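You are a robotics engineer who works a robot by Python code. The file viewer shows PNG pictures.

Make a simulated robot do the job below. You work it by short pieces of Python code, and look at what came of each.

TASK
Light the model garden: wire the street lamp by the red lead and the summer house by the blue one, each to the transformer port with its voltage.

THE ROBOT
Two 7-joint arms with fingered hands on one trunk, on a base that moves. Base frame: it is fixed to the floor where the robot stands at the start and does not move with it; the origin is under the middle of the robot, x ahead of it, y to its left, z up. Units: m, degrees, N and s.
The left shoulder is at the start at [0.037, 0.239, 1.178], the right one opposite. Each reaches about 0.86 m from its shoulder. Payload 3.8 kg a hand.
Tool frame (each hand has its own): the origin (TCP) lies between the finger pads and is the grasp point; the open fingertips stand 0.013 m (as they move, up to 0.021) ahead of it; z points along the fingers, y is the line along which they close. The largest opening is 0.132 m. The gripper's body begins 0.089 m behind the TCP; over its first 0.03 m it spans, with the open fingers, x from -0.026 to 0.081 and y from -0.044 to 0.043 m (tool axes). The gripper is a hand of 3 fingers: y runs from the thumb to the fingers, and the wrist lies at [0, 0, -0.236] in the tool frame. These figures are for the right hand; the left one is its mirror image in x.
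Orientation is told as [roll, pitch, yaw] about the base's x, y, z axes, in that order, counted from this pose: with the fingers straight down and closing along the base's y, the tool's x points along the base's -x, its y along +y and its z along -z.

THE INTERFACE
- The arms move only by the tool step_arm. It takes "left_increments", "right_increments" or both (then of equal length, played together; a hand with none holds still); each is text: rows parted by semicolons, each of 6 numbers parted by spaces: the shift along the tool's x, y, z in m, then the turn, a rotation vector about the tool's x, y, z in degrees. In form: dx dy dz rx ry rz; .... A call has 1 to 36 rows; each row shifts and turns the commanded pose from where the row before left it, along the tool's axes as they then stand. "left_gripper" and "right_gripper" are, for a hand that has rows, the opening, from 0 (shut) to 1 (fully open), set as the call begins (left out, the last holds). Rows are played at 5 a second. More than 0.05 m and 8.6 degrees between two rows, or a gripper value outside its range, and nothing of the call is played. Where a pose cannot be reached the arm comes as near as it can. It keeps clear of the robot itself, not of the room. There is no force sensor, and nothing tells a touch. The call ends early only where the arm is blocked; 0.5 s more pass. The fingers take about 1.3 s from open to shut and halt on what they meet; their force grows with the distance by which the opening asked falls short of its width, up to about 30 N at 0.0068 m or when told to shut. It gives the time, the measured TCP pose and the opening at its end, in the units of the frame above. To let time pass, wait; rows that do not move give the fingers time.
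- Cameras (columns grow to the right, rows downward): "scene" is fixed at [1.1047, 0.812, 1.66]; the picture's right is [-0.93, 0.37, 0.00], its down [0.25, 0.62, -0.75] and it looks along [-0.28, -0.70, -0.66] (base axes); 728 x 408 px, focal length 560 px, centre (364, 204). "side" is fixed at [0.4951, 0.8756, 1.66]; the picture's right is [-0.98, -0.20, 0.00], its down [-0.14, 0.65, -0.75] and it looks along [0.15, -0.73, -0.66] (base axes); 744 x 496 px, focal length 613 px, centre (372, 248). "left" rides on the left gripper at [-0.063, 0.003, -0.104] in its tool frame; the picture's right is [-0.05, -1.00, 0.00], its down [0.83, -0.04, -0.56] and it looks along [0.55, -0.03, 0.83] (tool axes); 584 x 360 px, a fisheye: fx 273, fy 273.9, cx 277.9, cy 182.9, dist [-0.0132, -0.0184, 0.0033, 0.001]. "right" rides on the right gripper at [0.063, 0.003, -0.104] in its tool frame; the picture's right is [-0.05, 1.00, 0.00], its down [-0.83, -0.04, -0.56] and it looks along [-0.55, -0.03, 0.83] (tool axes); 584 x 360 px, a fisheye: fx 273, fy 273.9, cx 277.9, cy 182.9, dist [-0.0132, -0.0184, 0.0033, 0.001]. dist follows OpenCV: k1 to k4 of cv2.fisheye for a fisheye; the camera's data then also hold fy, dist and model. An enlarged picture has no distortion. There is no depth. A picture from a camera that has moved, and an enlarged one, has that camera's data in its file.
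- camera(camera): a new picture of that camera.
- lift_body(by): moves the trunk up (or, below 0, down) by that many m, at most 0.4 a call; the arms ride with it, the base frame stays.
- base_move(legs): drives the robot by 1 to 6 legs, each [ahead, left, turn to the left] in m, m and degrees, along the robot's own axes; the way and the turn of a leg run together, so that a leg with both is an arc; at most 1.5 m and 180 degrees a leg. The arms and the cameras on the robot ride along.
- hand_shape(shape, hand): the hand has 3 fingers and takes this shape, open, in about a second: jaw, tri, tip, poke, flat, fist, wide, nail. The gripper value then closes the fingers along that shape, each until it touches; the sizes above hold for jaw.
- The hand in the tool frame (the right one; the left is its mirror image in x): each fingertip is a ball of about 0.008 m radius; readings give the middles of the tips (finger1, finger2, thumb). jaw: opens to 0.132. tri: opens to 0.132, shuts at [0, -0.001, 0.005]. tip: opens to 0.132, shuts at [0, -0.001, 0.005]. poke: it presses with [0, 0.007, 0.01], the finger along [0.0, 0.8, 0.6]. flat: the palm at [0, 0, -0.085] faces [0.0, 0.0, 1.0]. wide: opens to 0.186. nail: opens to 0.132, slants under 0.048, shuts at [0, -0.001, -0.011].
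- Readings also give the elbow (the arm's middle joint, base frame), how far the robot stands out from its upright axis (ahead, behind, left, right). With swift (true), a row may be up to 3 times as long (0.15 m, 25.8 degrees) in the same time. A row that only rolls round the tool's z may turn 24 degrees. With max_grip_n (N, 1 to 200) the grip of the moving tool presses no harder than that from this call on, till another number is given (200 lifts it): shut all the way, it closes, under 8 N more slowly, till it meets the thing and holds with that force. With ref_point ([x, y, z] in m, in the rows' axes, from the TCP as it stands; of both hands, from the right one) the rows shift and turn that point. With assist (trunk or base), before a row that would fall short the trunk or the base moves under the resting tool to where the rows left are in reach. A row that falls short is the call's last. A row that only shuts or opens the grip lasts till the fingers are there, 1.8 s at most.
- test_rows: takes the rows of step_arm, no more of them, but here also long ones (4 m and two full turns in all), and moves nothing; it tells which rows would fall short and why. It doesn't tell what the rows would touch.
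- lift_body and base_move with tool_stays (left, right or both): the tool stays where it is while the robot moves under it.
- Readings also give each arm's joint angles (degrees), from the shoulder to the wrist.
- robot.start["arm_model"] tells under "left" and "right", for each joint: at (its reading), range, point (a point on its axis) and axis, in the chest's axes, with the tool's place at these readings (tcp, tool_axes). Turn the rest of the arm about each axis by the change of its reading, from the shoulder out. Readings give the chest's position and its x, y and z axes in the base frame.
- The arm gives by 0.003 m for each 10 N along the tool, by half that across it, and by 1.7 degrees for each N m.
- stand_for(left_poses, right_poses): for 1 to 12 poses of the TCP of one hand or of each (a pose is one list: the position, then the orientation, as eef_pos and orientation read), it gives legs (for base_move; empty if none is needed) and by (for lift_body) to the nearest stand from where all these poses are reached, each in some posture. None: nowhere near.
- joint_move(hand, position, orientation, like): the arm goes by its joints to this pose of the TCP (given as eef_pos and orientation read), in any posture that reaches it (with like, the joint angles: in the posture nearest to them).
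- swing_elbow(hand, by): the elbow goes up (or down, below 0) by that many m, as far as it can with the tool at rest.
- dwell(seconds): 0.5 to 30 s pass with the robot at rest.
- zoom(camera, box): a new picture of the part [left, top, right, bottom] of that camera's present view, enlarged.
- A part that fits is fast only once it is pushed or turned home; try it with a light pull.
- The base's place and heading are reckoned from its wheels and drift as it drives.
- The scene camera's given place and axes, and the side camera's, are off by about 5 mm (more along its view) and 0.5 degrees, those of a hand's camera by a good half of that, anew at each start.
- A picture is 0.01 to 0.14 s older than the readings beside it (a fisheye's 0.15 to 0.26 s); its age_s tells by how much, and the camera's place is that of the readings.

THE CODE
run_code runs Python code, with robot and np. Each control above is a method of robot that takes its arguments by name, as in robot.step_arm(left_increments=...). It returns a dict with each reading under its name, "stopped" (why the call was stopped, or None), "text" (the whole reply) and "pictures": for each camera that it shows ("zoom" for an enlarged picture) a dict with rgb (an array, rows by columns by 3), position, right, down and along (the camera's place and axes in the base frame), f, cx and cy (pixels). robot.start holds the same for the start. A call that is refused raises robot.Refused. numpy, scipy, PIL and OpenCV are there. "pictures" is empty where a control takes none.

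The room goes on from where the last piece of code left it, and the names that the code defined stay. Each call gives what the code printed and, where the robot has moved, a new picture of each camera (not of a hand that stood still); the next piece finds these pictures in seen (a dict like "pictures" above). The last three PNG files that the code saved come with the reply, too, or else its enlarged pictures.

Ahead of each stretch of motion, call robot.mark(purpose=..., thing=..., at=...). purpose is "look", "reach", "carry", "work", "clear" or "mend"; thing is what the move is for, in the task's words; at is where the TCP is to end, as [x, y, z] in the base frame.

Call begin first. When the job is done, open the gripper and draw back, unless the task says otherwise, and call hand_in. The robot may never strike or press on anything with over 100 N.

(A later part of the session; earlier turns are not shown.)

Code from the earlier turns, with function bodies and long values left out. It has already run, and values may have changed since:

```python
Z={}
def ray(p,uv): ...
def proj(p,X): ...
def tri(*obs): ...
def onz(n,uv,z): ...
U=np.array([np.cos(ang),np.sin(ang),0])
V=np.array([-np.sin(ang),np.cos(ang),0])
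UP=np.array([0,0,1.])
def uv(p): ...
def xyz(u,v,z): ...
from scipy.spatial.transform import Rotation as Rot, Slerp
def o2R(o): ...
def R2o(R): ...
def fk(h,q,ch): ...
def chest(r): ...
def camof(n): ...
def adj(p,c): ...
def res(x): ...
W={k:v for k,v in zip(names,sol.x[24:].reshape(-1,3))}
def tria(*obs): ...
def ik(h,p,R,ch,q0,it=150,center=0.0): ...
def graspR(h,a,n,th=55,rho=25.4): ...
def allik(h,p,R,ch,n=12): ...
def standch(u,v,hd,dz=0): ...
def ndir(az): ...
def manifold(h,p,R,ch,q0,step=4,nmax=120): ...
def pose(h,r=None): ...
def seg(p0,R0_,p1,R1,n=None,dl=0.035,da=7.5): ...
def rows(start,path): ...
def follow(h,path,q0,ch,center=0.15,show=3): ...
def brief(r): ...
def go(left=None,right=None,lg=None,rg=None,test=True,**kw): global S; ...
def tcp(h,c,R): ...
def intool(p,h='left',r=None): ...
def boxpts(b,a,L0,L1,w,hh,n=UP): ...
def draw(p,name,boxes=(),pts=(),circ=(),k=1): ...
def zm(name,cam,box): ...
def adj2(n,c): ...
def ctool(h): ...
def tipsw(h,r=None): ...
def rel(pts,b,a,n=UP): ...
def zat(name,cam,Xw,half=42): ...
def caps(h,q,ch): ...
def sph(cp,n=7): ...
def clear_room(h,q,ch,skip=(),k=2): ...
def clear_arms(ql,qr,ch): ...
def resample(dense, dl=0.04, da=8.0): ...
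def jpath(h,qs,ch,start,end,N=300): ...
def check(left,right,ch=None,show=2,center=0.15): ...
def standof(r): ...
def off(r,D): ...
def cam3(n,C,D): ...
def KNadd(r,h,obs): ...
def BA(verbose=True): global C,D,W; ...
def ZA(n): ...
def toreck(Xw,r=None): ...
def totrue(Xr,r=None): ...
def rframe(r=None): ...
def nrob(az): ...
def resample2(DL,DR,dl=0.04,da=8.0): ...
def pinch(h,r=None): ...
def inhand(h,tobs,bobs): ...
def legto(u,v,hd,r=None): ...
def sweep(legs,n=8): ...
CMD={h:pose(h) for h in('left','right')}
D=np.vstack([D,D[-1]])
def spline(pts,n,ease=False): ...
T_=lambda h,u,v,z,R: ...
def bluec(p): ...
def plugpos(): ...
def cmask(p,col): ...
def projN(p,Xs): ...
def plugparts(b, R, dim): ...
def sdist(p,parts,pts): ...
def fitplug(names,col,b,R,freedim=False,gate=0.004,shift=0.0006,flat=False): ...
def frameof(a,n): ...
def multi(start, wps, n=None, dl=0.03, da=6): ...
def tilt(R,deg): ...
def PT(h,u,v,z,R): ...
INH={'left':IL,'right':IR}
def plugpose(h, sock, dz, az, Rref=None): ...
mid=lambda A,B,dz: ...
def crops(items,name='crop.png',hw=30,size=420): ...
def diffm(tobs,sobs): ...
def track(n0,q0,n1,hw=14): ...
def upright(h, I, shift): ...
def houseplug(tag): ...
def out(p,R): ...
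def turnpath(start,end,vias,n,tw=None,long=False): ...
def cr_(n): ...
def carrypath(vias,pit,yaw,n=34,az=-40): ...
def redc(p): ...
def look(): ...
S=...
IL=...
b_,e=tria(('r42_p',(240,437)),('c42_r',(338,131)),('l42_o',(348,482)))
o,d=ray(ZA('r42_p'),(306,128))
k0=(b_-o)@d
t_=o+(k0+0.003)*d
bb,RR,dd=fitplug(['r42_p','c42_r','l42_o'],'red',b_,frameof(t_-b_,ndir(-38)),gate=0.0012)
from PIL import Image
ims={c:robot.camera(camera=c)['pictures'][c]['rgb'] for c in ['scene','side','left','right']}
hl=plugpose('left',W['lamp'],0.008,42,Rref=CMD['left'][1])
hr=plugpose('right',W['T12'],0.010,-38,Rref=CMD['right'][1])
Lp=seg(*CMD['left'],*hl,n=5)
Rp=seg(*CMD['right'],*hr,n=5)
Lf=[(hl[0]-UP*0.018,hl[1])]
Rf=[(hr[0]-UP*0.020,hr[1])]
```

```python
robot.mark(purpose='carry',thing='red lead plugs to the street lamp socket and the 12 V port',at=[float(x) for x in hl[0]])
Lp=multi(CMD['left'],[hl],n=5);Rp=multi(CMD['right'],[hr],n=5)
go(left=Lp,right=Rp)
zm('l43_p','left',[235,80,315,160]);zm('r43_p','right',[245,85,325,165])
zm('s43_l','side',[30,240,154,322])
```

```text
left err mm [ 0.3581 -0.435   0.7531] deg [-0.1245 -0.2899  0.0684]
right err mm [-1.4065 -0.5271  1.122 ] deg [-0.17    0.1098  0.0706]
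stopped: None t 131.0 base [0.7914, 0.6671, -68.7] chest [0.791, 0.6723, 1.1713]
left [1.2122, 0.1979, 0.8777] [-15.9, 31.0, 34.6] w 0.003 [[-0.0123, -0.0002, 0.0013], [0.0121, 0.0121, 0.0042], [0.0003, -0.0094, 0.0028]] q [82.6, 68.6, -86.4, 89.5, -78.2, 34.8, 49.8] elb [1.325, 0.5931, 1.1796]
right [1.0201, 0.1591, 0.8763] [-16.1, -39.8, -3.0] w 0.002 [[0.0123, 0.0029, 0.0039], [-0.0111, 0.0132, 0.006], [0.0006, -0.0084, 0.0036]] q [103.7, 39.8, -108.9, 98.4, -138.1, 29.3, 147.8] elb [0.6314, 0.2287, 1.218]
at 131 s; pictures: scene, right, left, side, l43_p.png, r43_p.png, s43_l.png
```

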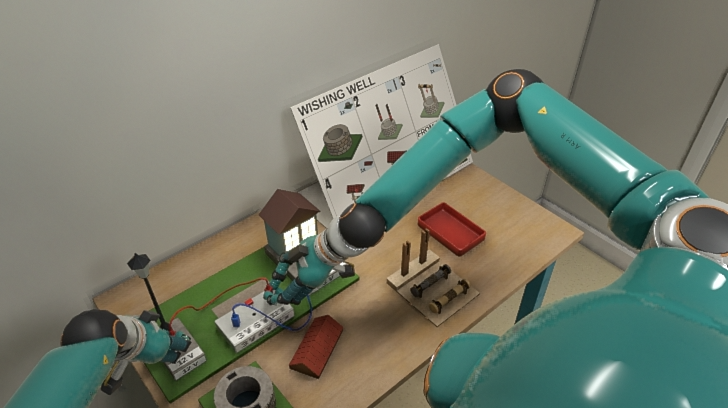

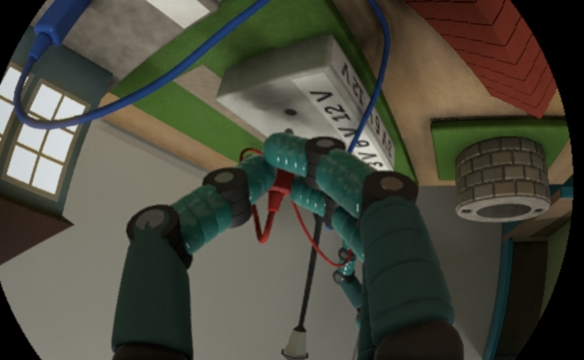

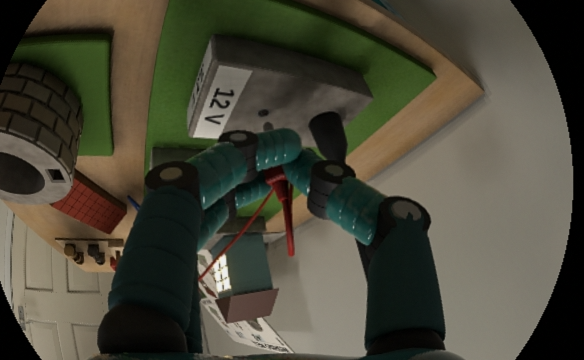

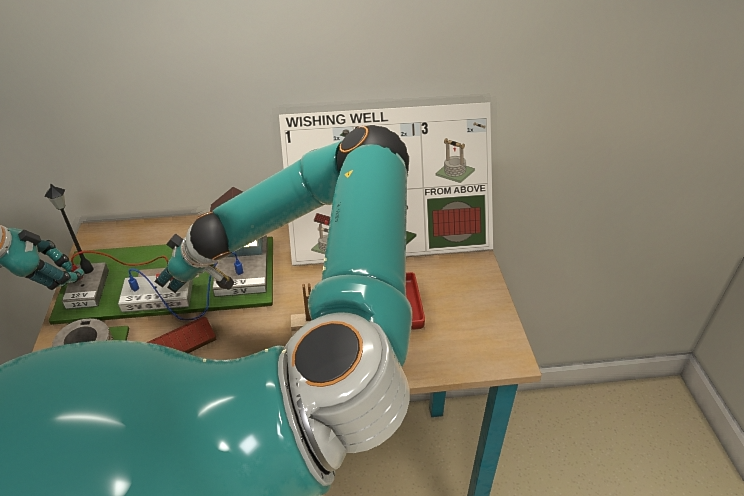

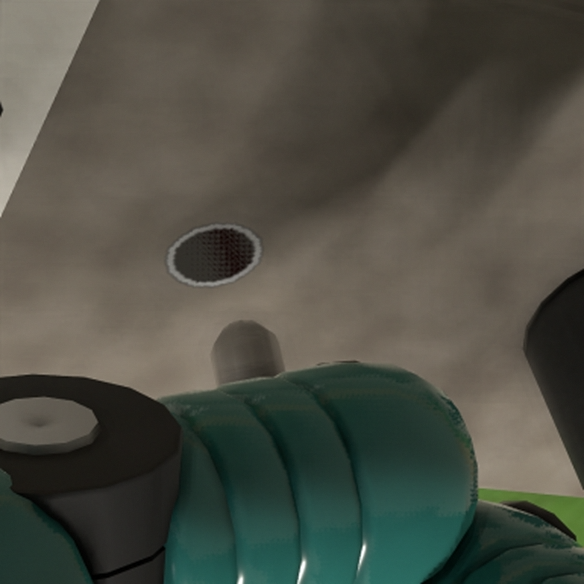

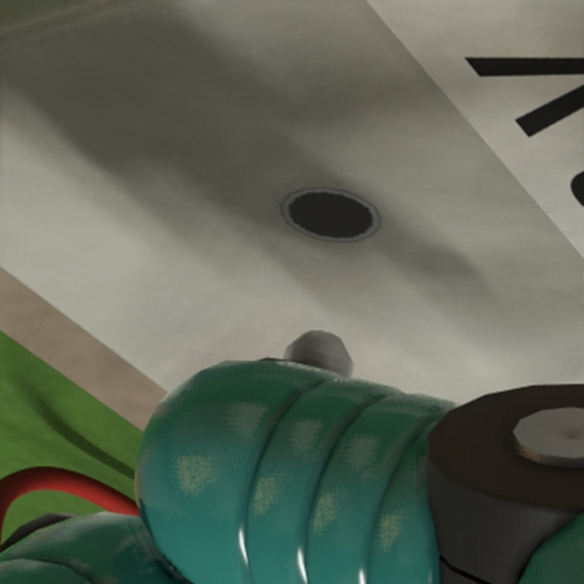

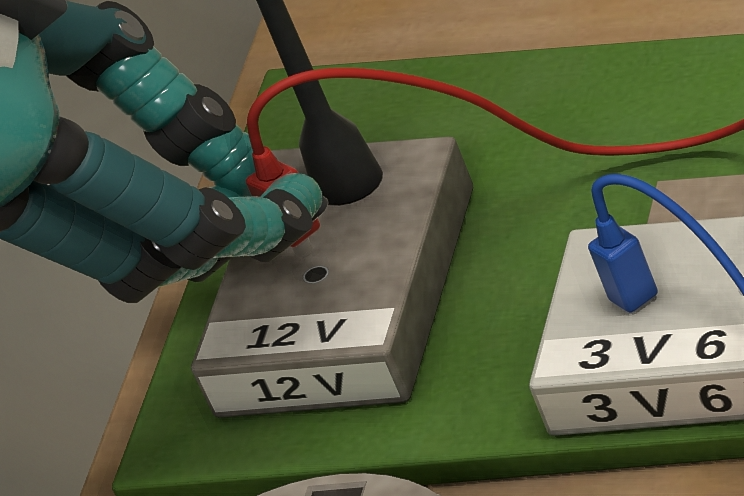

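```python
zm('s43_p','side',[60,265,102,293])
zat('c43_l','scene',W['lamp']+UP*0.02,half=25)
zat('c43_r','scene',W['T12']+UP*0.02,half=25)
```

```text
at 131 s; pictures: s43_p.png, c43_l.png, c43_r.png
```

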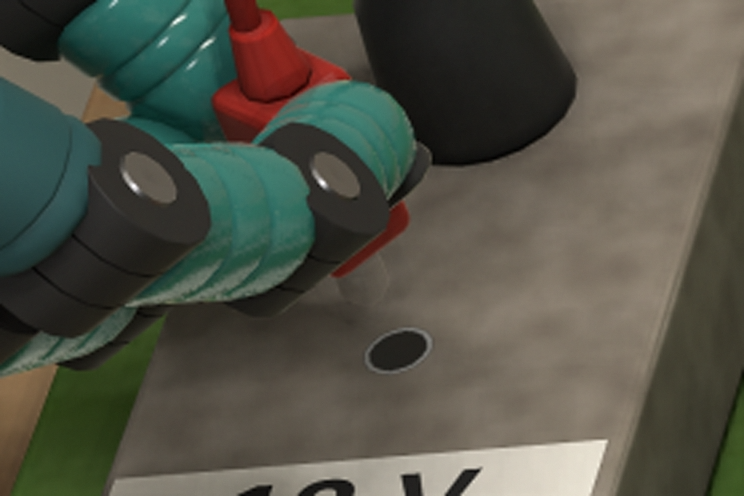

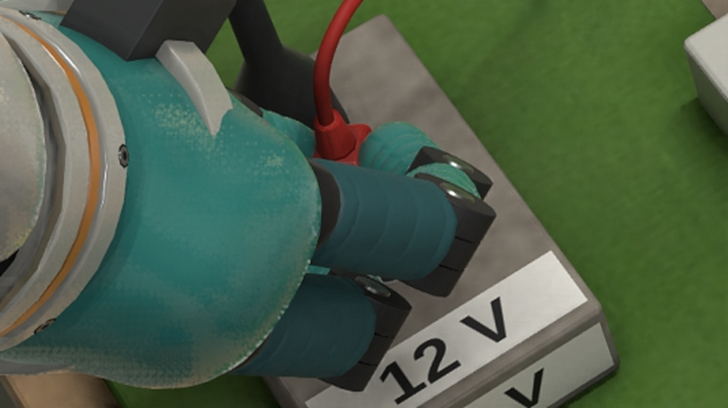

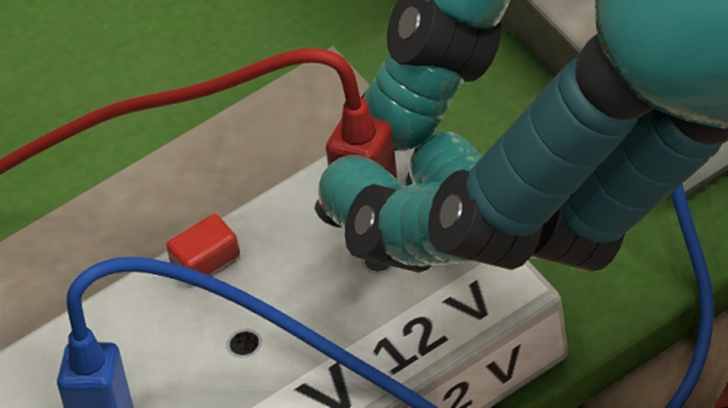

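```python
dL=diffm([('l43_p',(245.5,354)),('s43_p',(364,282))],[('l43_p',(214,255)),('s43_p',(398,350.5))])
zm('l43_b','left',[245,145,315,215]);zm('r43_b','right',[245,150,315,220])
crops([('s43_p',(364,282),[((364,282),24)]),('l43_p',(245.5,354),[((245.5,354),33)]),('r43_p',(318,364),[((318,364),33)])],hw=70)
```

```text
tip-socket uv mm [ 0.8135 -0.5334 10.4519] [1.2, 1.2] [0.8, 0.8] socket [ 1.1978 -0.2075  0.8375]
at 131 s; pictures: l43_b.png, r43_b.png, crop.png
```

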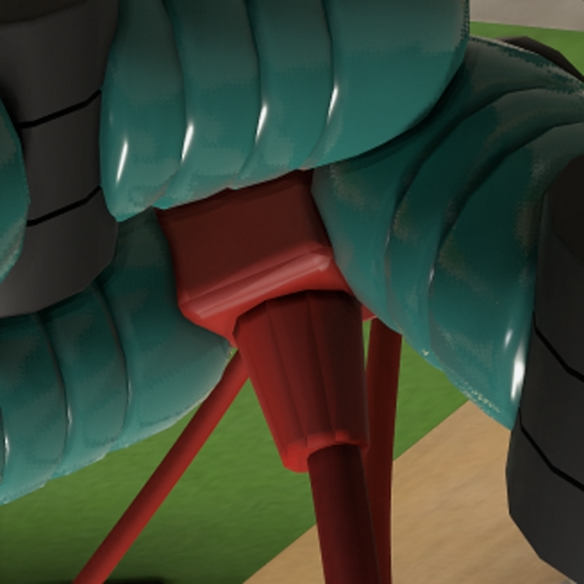

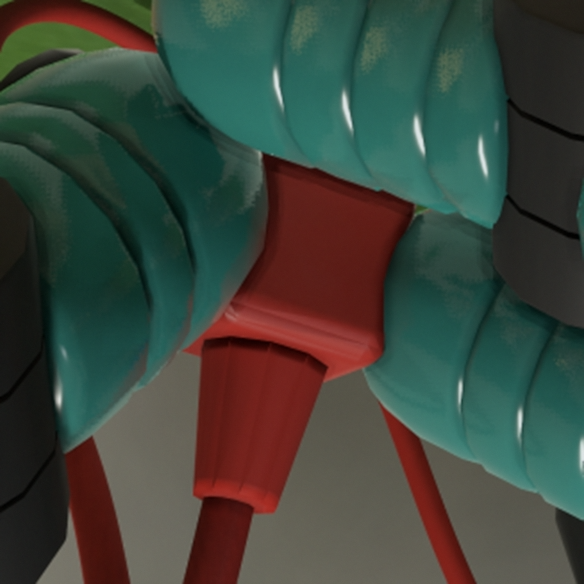

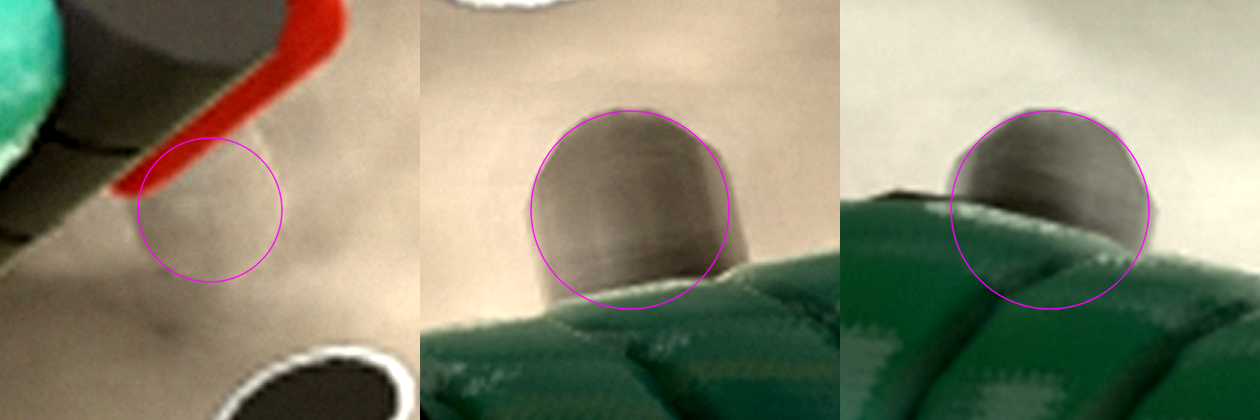

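```python
I_L=inhand('left',[('l43_p',(245.5,354)),('s43_p',(364,282))],[('l43_b',(327,457)),('s43_p',(247,22))])
print('T6 proj',proj(ZA('c43_r'),W['T6']),'T12 proj',proj(ZA('c43_r'),W['T12']))
print('T12 proj r',proj(ZA('r43_p'),W['T12']))
crops([('c43_r',(356,104),[((356,104),10)]),('c43_r',(377,258),[]),('c43_r',(245,342),[((245,342),15)])],hw=40)
zat('s43_r','side',W['T12']+UP*0.02,half=20)
```

```text
left tip [-8.8634  9.4539 27.9086] [1.2, 1.2] boot [12.9354 -0.2277 -6.81  ] [1.1, 1.1] len 42.12247905997851 dir uv [ 0.0041 -0.0038 -1.    ]
T6 proj [244.4154 343.5831] T12 proj [379.0412 259.4168]
T12 proj r [341.2285 203.2585]
at 131 s; pictures: crop.png, s43_r.png
```

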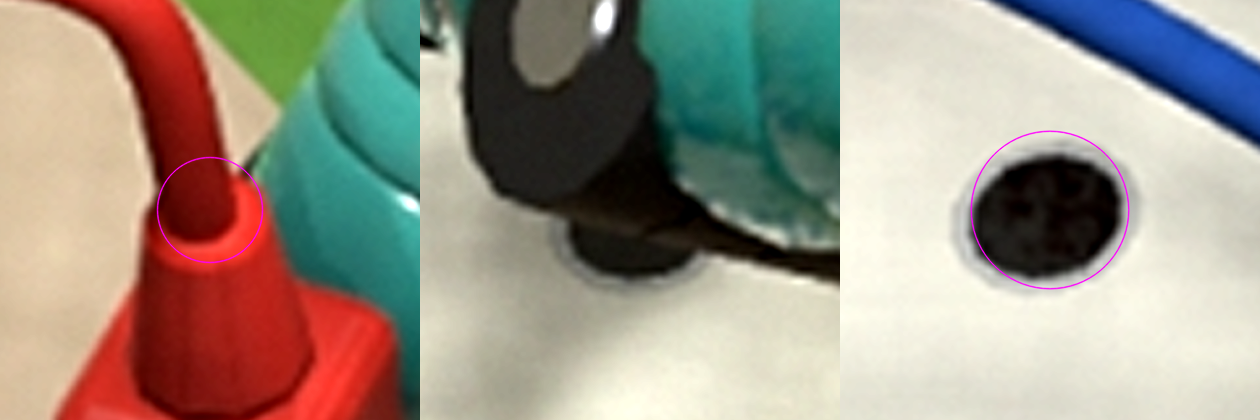

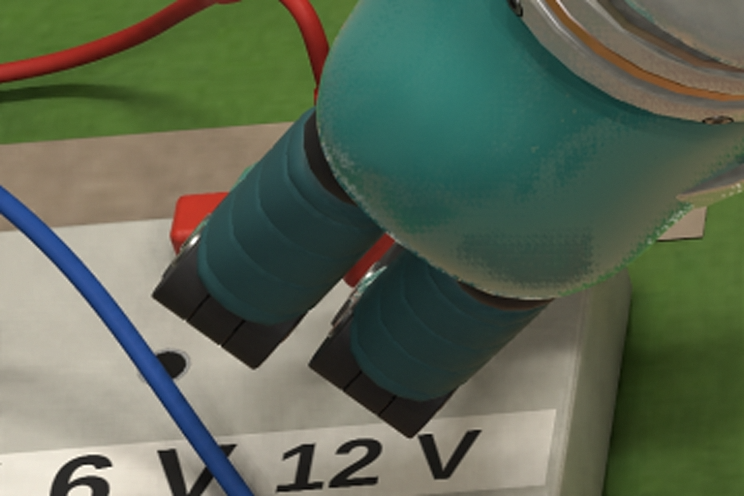

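```python
def rightpin(pn,tip_px,sock_px,bn,boot_px,cn,cboot,csock,L=0.0415):
    s_,es=tria((pn,sock_px),(cn,csock));b_,eb=tria((bn,boot_px),(cn,cboot))
    o,d=ray(ZA(pn),tip_px)
    # shift so that the hand camera is taken as exact near the socket
    def near(X,o,d): return o+d*((X-o)@d)
    s2=near(s_,*ray(ZA(pn),sock_px));b2=near(b_,*ray(ZA(bn),boot_px))
    k=(b2-o)@d;h2=np.linalg.norm(b2-o)**2-k**2;t_=o+d*(k+np.sqrt(L**2-h2))
    print('sock',uv(s_),es,'boot-sock',uv(b_-s_)*1000,eb,'(hand ray)',uv(b2-s2)*1000)
    print('tip-sock',uv(t_-s2)*1000,'dir',uv((t_-b2)/L),'ray',uv(d),'range',k+np.sqrt(L**2-h2))
    return t_,b2,s2
for L in(0.041,0.0415,0.042):
    tR,bR,sR=rightpin('r43_p',(318,364),(331,214),'r43_b',(235,502),'c43_r',(353.7,106.3),(379.2,259.4),L)
tR,bR,sR=rightpin('r43_p',(318,364),(331,214),'r43_b',(235,502),'c43_r',(353.7,106.3),(379.2,259.4))
# same method on the left as a check of it
_=rightpin('l43_p',(245.5,354),(214,255),'l43_b',(327,457),'s43_p',(247,22),(398,350.5))
for n in('r43_p','l43_p'): print(n,Z[n]['f'],33/Z[n]['f'],0.0027/(33/Z[n]['f']))
```

```text
sock [ 1.0238 -0.187   0.8375] [0.5, 0.5] boot-sock [-0.3887  1.015  54.7218] [0.5, 0.5] (hand ray) [-0.513   1.0577 54.7559]
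tip-sock [-1.0743  2.2988 13.7786] dir [-0.0137  0.0303 -0.9994] ray [ 0.7202 -0.5415 -0.4337] range 0.1415673157924318
sock [ 1.0238 -0.187   0.8375] [0.5, 0.5] boot-sock [-0.3887  1.015  54.7218] [0.5, 0.5] (hand ray) [-0.513   1.0577 54.7559]
tip-sock [-0.2153  1.653  13.2613] dir [ 0.0072  0.0143 -0.9999] ray [ 0.7202 -0.5415 -0.4337] range 0.1427599707090133
sock [ 1.0238 -0.187   0.8375] [0.5, 0.5] boot-sock [-0.3887  1.015  54.7218] [0.5, 0.5] (hand ray) [-0.513   1.0577 54.7559]
tip-sock [ 0.5993  1.0405 12.7707] dir [ 0.0265 -0.0004 -0.9996] ray [ 0.7202 -0.5415 -0.4337] range 0.14389108601754358
sock [ 1.0238 -0.187   0.8375] [0.5, 0.5] boot-sock [-0.3887  1.015  54.7218] [0.5, 0.5] (hand ray) [-0.513   1.0577 54.7559]
tip-sock [-0.2153  1.653  13.2613] dir [ 0.0072  0.0143 -0.9999] ray [ 0.7202 -0.5415 -0.4337] range 0.1427599707090133
sock [ 1.1978 -0.2075  0.8375] [0.8, 0.8] boot-sock [ 0.6423 -0.3731 52.5737] [1.1, 1.1] (hand ray) [ 0.4103 -0.2743 52.2828]
tip-sock [ 1.5703  0.1756 10.8014] dir [ 0.028   0.0108 -0.9996] ray [-0.6957 -0.4407 -0.5673] range 0.14553173085481091
r43_p 1863.9 0.017704812489940446 0.1525009090909091
l43_p 1852.3 0.017815688603357988 0.15155181818181818
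at 131 s; pictures: none, as the robot has not moved
```

```python
sl=(-0.8*U+0.5*V-6.45*UP)/1000;sr=(-0.3*U-1.25*V-8.95*UP)/1000
pl=(CMD['left'][0]+sl,CMD['left'][1]);pr=(CMD['right'][0]+sr,CMD['right'][1])
robot.mark(purpose='carry',thing='red lead plugs into the mouths of the lamp socket and the 12 V port',at=[float(x) for x in pl[0]])
go(left=seg(*CMD['left'],*pl,n=2),right=seg(*CMD['right'],*pr,n=2))
zm('l44_p','left',[235,80,315,160]);zm('r44_p','right',[245,85,325,165]);zm('s44_p','side',[60,265,102,293])
zm('l44_b','left',[245,145,315,215]);zm('r44_b','right',[245,150,315,220]);zat('c44_r','scene',W['T12']+UP*0.02,half=25)
Image.fromarray(np.hstack([Z['l44_p']['rgb'],Z['r44_p']['rgb']])).save('a1.png')
Image.fromarray(Z['s44_p']['rgb']).save('a2.png');Image.fromarray(Z['c44_r']['rgb']).save('a3.png')
```

```text
left err mm [-0.6234  0.1495  0.2031] deg [-0.0542 -0.2412 -0.0832]
right err mm [ 0.5747 -0.8471  1.572 ] deg [-0.1647  0.2097  0.0707]
stopped: None t 131.8 base [0.7914, 0.6671, -68.7] chest [0.7916, 0.6724, 1.17]
left [1.2103, 0.1987, 0.8707] [-15.8, 31.0, 34.5] w 0.003 [[-0.0123, -0.0002, 0.0013], [0.0124, 0.0107, 0.0057], [0.0001, -0.0106, 0.0046]] q [82.3, 68.3, -86.7, 89.5, -78.8, 34.1, 50.2] elb [1.3217, 0.5898, 1.1754]
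right [1.0222, 0.1575, 0.8678] [-16.1, -39.7, -3.0] w 0.002 [[0.0123, 0.0029, 0.0039], [-0.0111, 0.0132, 0.006], [0.0006, -0.0084, 0.0036]] q [100.4, 40.0, -105.6, 97.4, -137.6, 30.7, 143.9] elb [0.6256, 0.2247, 1.2013]
at 132 s; pictures: scene, right, left, side, a1.png, a2.png, a3.png
```

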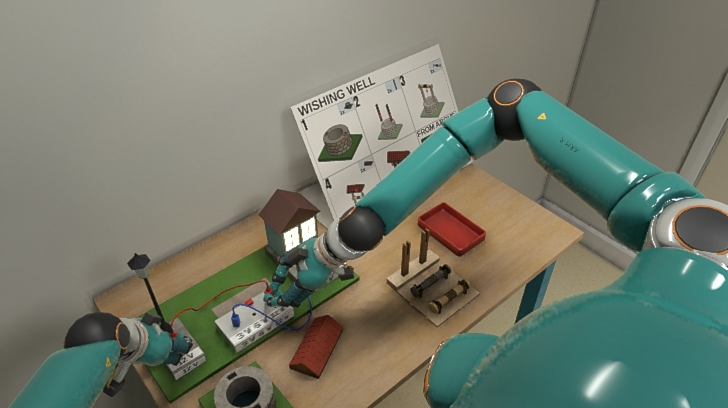

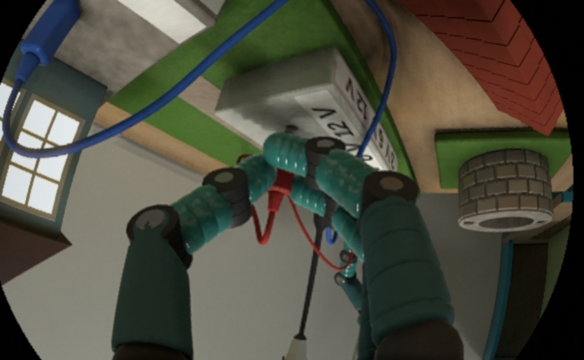

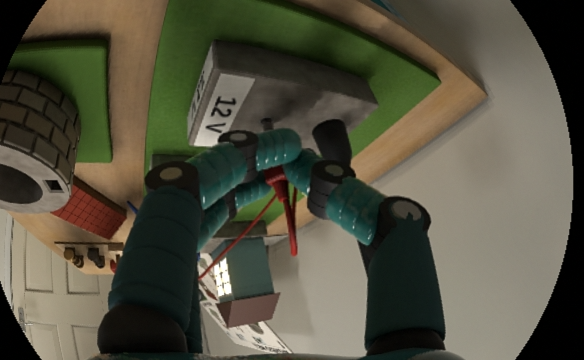

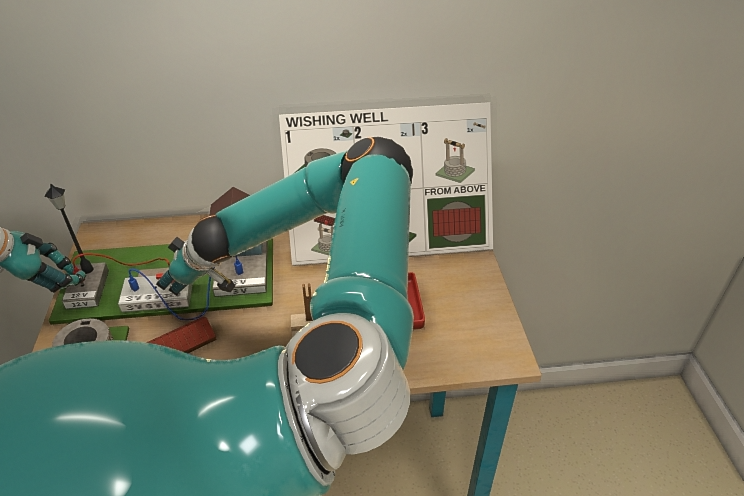

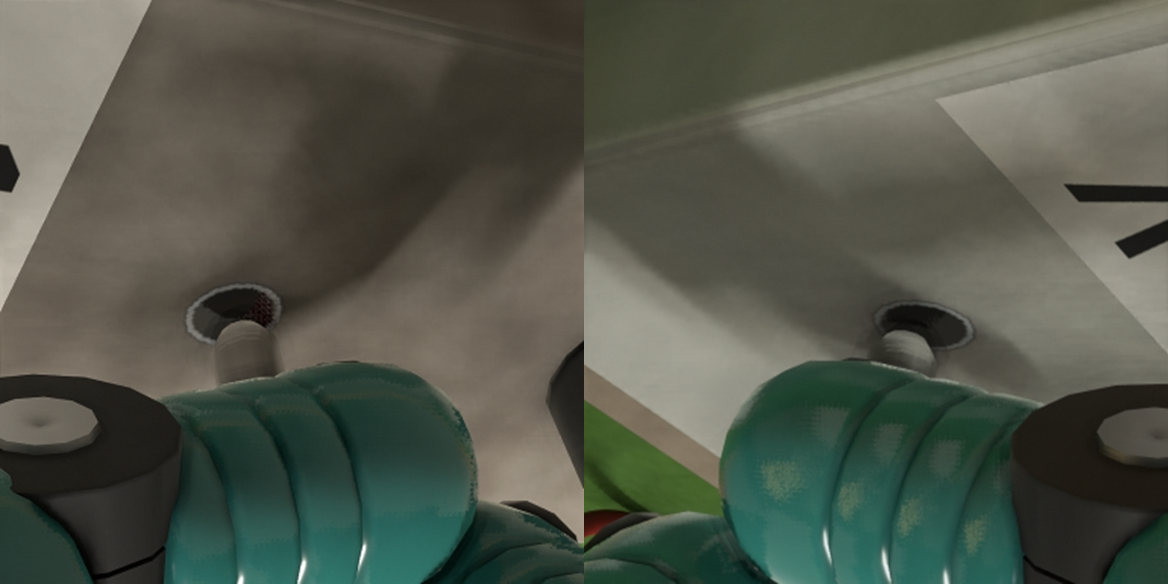

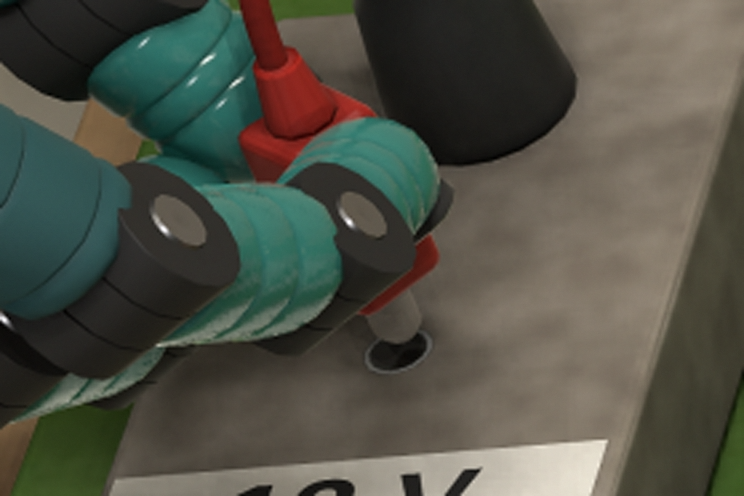

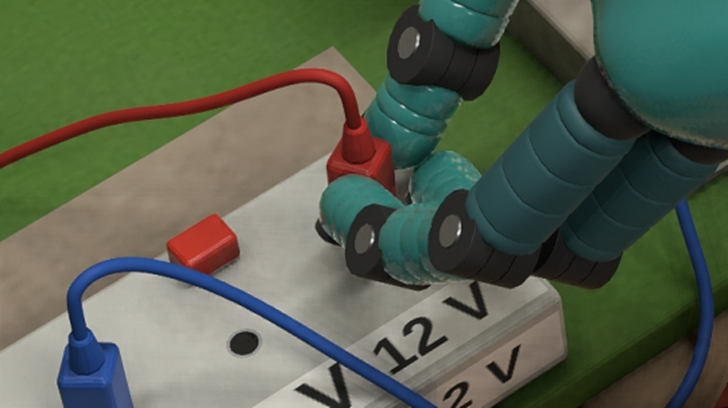

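```python
dL=diffm([('l44_p',(245.5,354)),('s44_p',(394,319))],[('l44_p',(234,315)),('s44_p',(398,350.5))])
cb,v=track('c43_r',(353.7,106.3),'c44_r');print(cb,v)
rb,v=track('r43_b',(235,502),'r44_b');print(rb,v)
for L in(0.0415,0.042): _=rightpin('r44_p',(318,364),(340,325),'r44_b',tuple(rb),'c44_r',tuple(cb),(379.2,259.4),L)
```

```text
tip-socket uv mm [-0.4531 -0.8211  3.7121] [0.8, 0.8] [0.4, 0.4] socket [ 1.1979 -0.2081  0.8375]
[353.7 125.8] 0.99
[235.5 502. ] 0.99
sock [ 1.0238 -0.1873  0.8382] [1.2, 1.2] boot-sock [-0.8576 -1.5115 45.0616] [1.0, 1.0] (hand ray) [-1.0168 -1.2511 44.9616]
tip-sock [-0.5828 -0.9063  3.4653] dir [ 0.0105  0.0083 -0.9999] ray [ 0.7186 -0.5424 -0.4353] range 0.14261530654041296
sock [ 1.0238 -0.1873  0.8382] [1.2, 1.2] boot-sock [-0.8576 -1.5115 45.0616] [1.0, 1.0] (hand ray) [-1.0168 -1.2511 44.9616]
tip-sock [ 0.2175 -1.5104  2.9805] dir [ 0.0294 -0.0062 -0.9995] ray [ 0.7186 -0.5424 -0.4353] range 0.1437289566863243
at 132 s; pictures: none, as the robot has not moved
```

```python
cl=(0.4*U+0.7*V)/1000;cr=(0.55*U+1.1*V)/1000
pl0,Rl=CMD['left'];pr0,Rr=CMD['right']
Lp=[(pl0+cl-UP*d_,Rl) for d_ in(0.001,0.0035,0.0062)];Rp=[(pr0+cr-UP*d_,Rr) for d_ in(0.001,0.0035,0.006)]
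robot.mark(purpose='work',thing='push the red plugs into the lamp socket and the 12 V port',at=[float(x) for x in Lp[-1][0]])
go(left=Lp,right=Rp)
def snap(k):
    zm(f'l{k}_p','left',[235,80,315,160]);zm(f'r{k}_p','right',[245,85,325,165]);zm(f's{k}_p','side',[60,265,102,293])
    zm(f'l{k}_b','left',[245,145,315,215]);zm(f'r{k}_b','right',[245,150,315,220]);zat(f'c{k}_r','scene',W['T12']+UP*0.02,half=25)
    Image.fromarray(np.vstack([np.hstack([Z[f'l{k}_p']['rgb'],Z[f'r{k}_p']['rgb']]),np.hstack([Z[f'l{k}_b']['rgb'],Z[f'r{k}_b']['rgb']])])).save('a1.png')
    Image.fromarray(Z[f's{k}_p']['rgb']).save('a2.png');Image.fromarray(Z[f'c{k}_r']['rgb']).save('a3.png')
snap(45)
```

```text
left err mm [-0.4765  0.8579  2.2031] deg [-0.2518 -0.256   0.0204]
right err mm [ 1.4085 -0.1657  3.272 ] deg [-0.1753  0.0098  0.1704]
stopped: None t 132.8 base [0.7914, 0.6671, -68.7] chest [0.7914, 0.6729, 1.1701]
left [1.2106, 0.2002, 0.8665] [-16.0, 31.1, 34.5] w 0.003 [[-0.0123, -0.0002, 0.0013], [0.0124, 0.0107, 0.0057], [0.0001, -0.0106, 0.0046]] q [81.7, 68.0, -86.8, 89.4, -79.2, 33.5, 50.2] elb [1.324, 0.5888, 1.1717]
right [1.0232, 0.1594, 0.8635] [-16.1, -39.9, -2.9] w 0.0021 [[0.0126, 0.0021, 0.0027], [-0.0111, 0.0132, 0.006], [0.0006, -0.0084, 0.0036]] q [99.4, 39.7, -105.2, 97.1, -138.7, 30.9, 144.1] elb [0.6255, 0.2241, 1.1925]
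at 133 s; pictures: scene, right, left, side, a1.png, a2.png, a3.png
```

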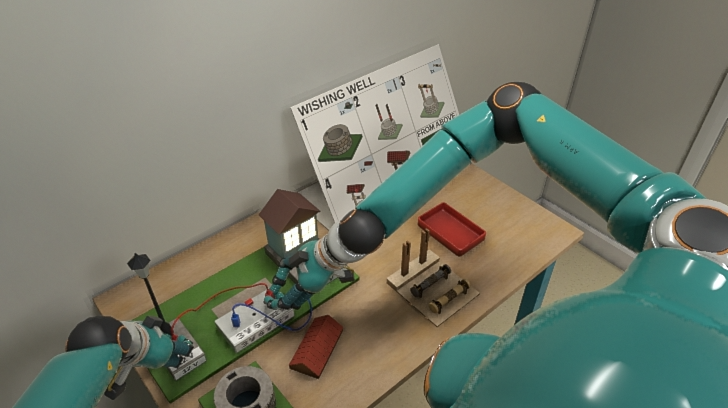

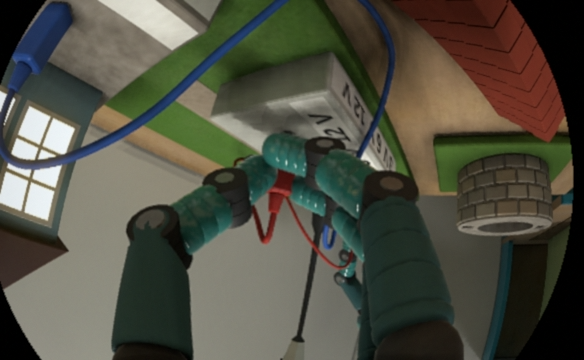

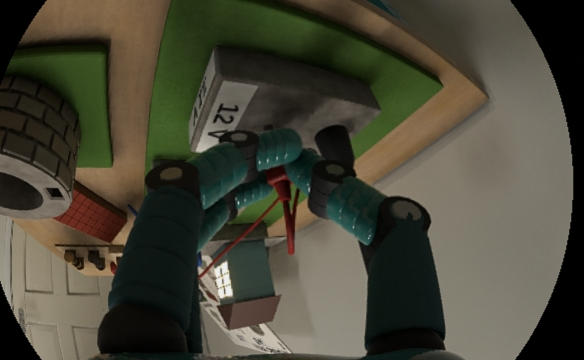

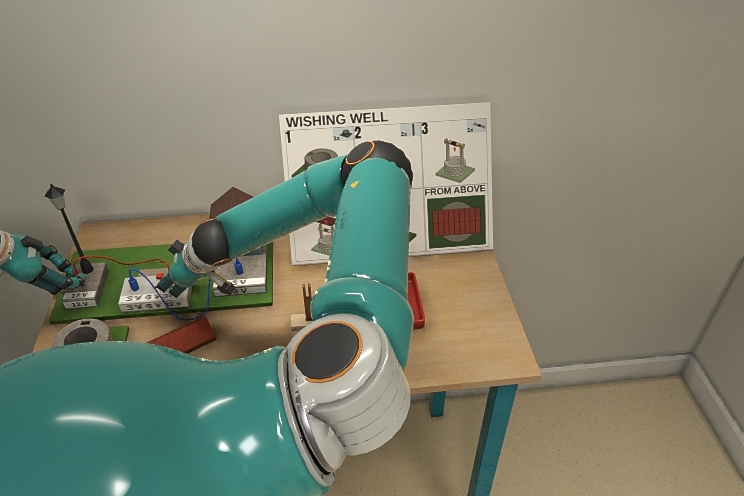

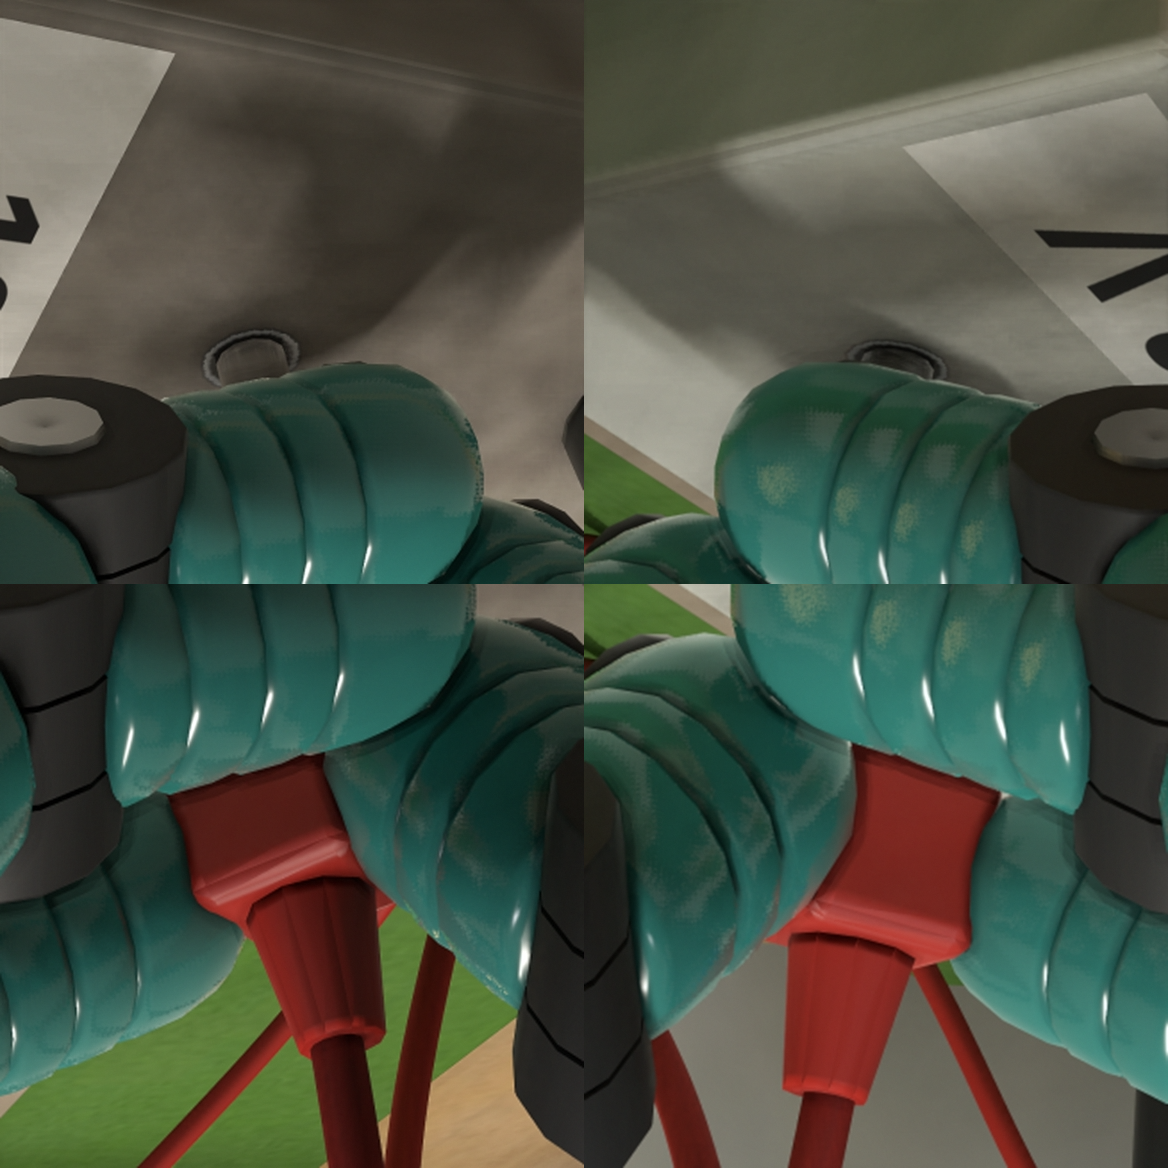

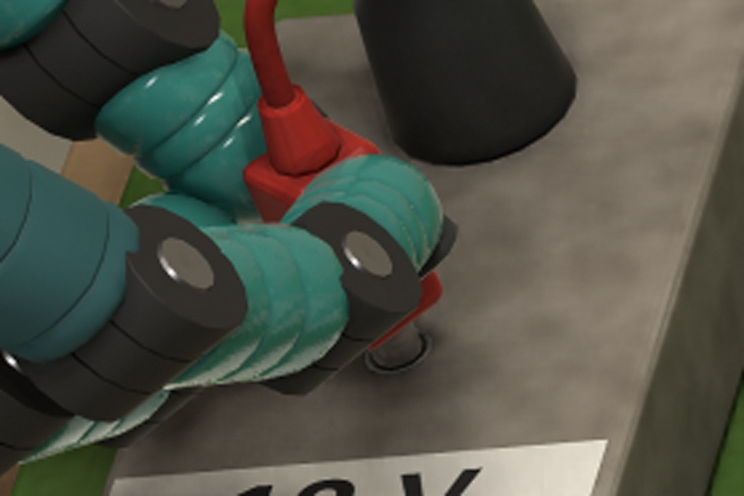

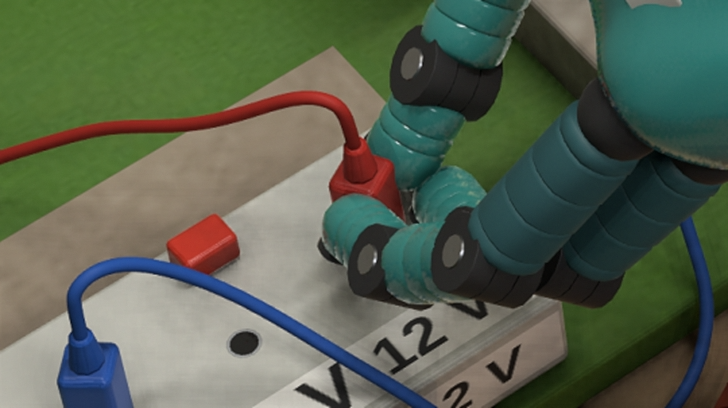

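```python
lb,v=track('l44_b',(327,457),'l45_b');print(lb,v)
rb,v=track('r44_b',(235.5,502),'r45_b');print(rb,v)
cb,v=track('c44_r',(353.7,125.8),'c45_r');print(cb,v)
_=diffm([('l45_b',tuple(lb)),('s45_p',(281,99))],[('l45_p',(251,360)),('s45_p',(398,350.5))])
_=diffm([('r45_b',tuple(rb)),('c45_r',tuple(cb))],[('r45_p',(313,364)),('c45_r',(379.2,259.4))])
print([uv(t) for t in tipsw('right')],[uv(t) for t in tipsw('left')])
```

```text
[322.25 465.25] 0.94
[248.  512.5] 0.99
[353.7  147.55] 0.86
tip-socket uv mm [-0.0748  1.0299 42.026 ] [0.7, 0.7] [0.7, 0.7] socket [ 1.198  -0.2079  0.8372]
tip-socket uv mm [ 1.0765  0.3058 41.4196] [0.9, 0.9] [0.7, 0.7] socket [ 1.0238 -0.187   0.8378]
[array([ 1.0134, -0.1748,  0.853 ]), array([ 1.0376, -0.174 ,  0.8634]), array([ 1.0169, -0.1874,  0.8622])] [array([ 1.2202, -0.1985,  0.8591]), array([ 1.1938, -0.1963,  0.8657]), array([ 1.2128, -0.2119,  0.8653])]
at 133 s; pictures: none, as the robot has not moved
```

```python
crops([('l45_b',(341,449),[((341,449),40)]),('r45_b',(239,507),[((239,507),40)]),('c45_r',(356,147),[((356,147),10)]),('s45_p',(281,99),[((281,99),21)])],hw=60,size=360)
_=diffm([('l45_b',(341,449)),('s45_p',(281,99))],[('l45_p',(251,360)),('s45_p',(398,350.5))])
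_=diffm([('r45_b',(239,507)),('c45_r',(356,147))],[('r45_p',(313,364)),('c45_r',(379.2,259.4))])
```

```text
tip-socket uv mm [ 0.4661 -0.0713 41.1855] [0.6, 0.6] [0.7, 0.7] socket [ 1.198  -0.2079  0.8372]
tip-socket uv mm [ 0.4353  0.1767 41.1821] [1.1, 1.1] [0.7, 0.7] socket [ 1.0238 -0.187   0.8378]
at 133 s; pictures: crop.png
```

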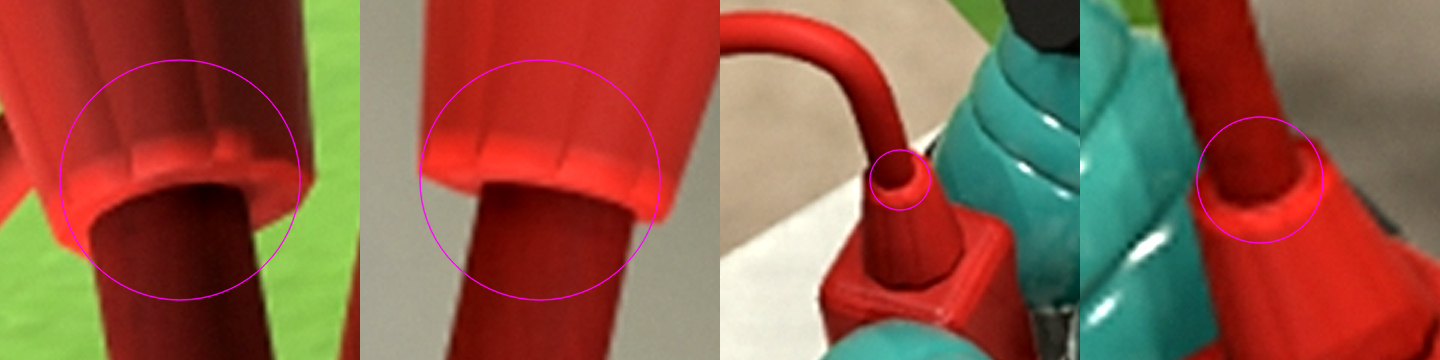

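```python
pl0,Rl=CMD['left'];pr0,Rr=CMD['right']
ds=(0.0,0.0025,0.005,0.0075,0.0095)
Lp=[(pl0-U*0.0003*min(1,d_*400)-UP*d_,Rl) for d_ in ds];Rp=[(pr0-U*0.0003*min(1,d_*400)-UP*d_,Rr) for d_ in ds]
robot.mark(purpose='work',thing='press the red plugs home in the lamp socket and the 12 V port',at=[float(x) for x in Lp[-1][0]])
go(left=Lp,right=Rp,lg=0,rg=0,max_grip_n=30)
snap(46)
```

```text
left err mm [ 1.4075 -0.1454  2.6031] deg [-0.0268  0.0207  0.1136]
right err mm [ 0.3925 -0.669   5.772 ] deg [-0.1857 -0.1899  0.1701]
stopped: None t 134.3 base [0.7914, 0.6671, -68.7] chest [0.7899, 0.6739, 1.1704]
left [1.2122, 0.1991, 0.8574] [-15.6, 31.2, 34.8] w 0.0024 [[-0.0123, -0.0035, 0.0003], [0.0124, 0.0107, 0.0057], [0.0004, -0.0082, 0.0028]] q [80.8, 67.3, -86.6, 88.2, -78.7, 33.1, 49.3] elb [1.3228, 0.5904, 1.17]
right [1.0219, 0.1588, 0.8565] [-16.1, -40.1, -2.9] w 0.0021 [[0.0122, -0.0023, 0.0014], [-0.0111, 0.0132, 0.006], [0.0007, -0.0047, 0.0022]] q [98.0, 39.4, -104.6, 96.4, -139.8, 30.8, 144.1] elb [0.6227, 0.2237, 1.1857]
at 134 s; pictures: scene, right, left, side, a1.png, a2.png, a3.png
```

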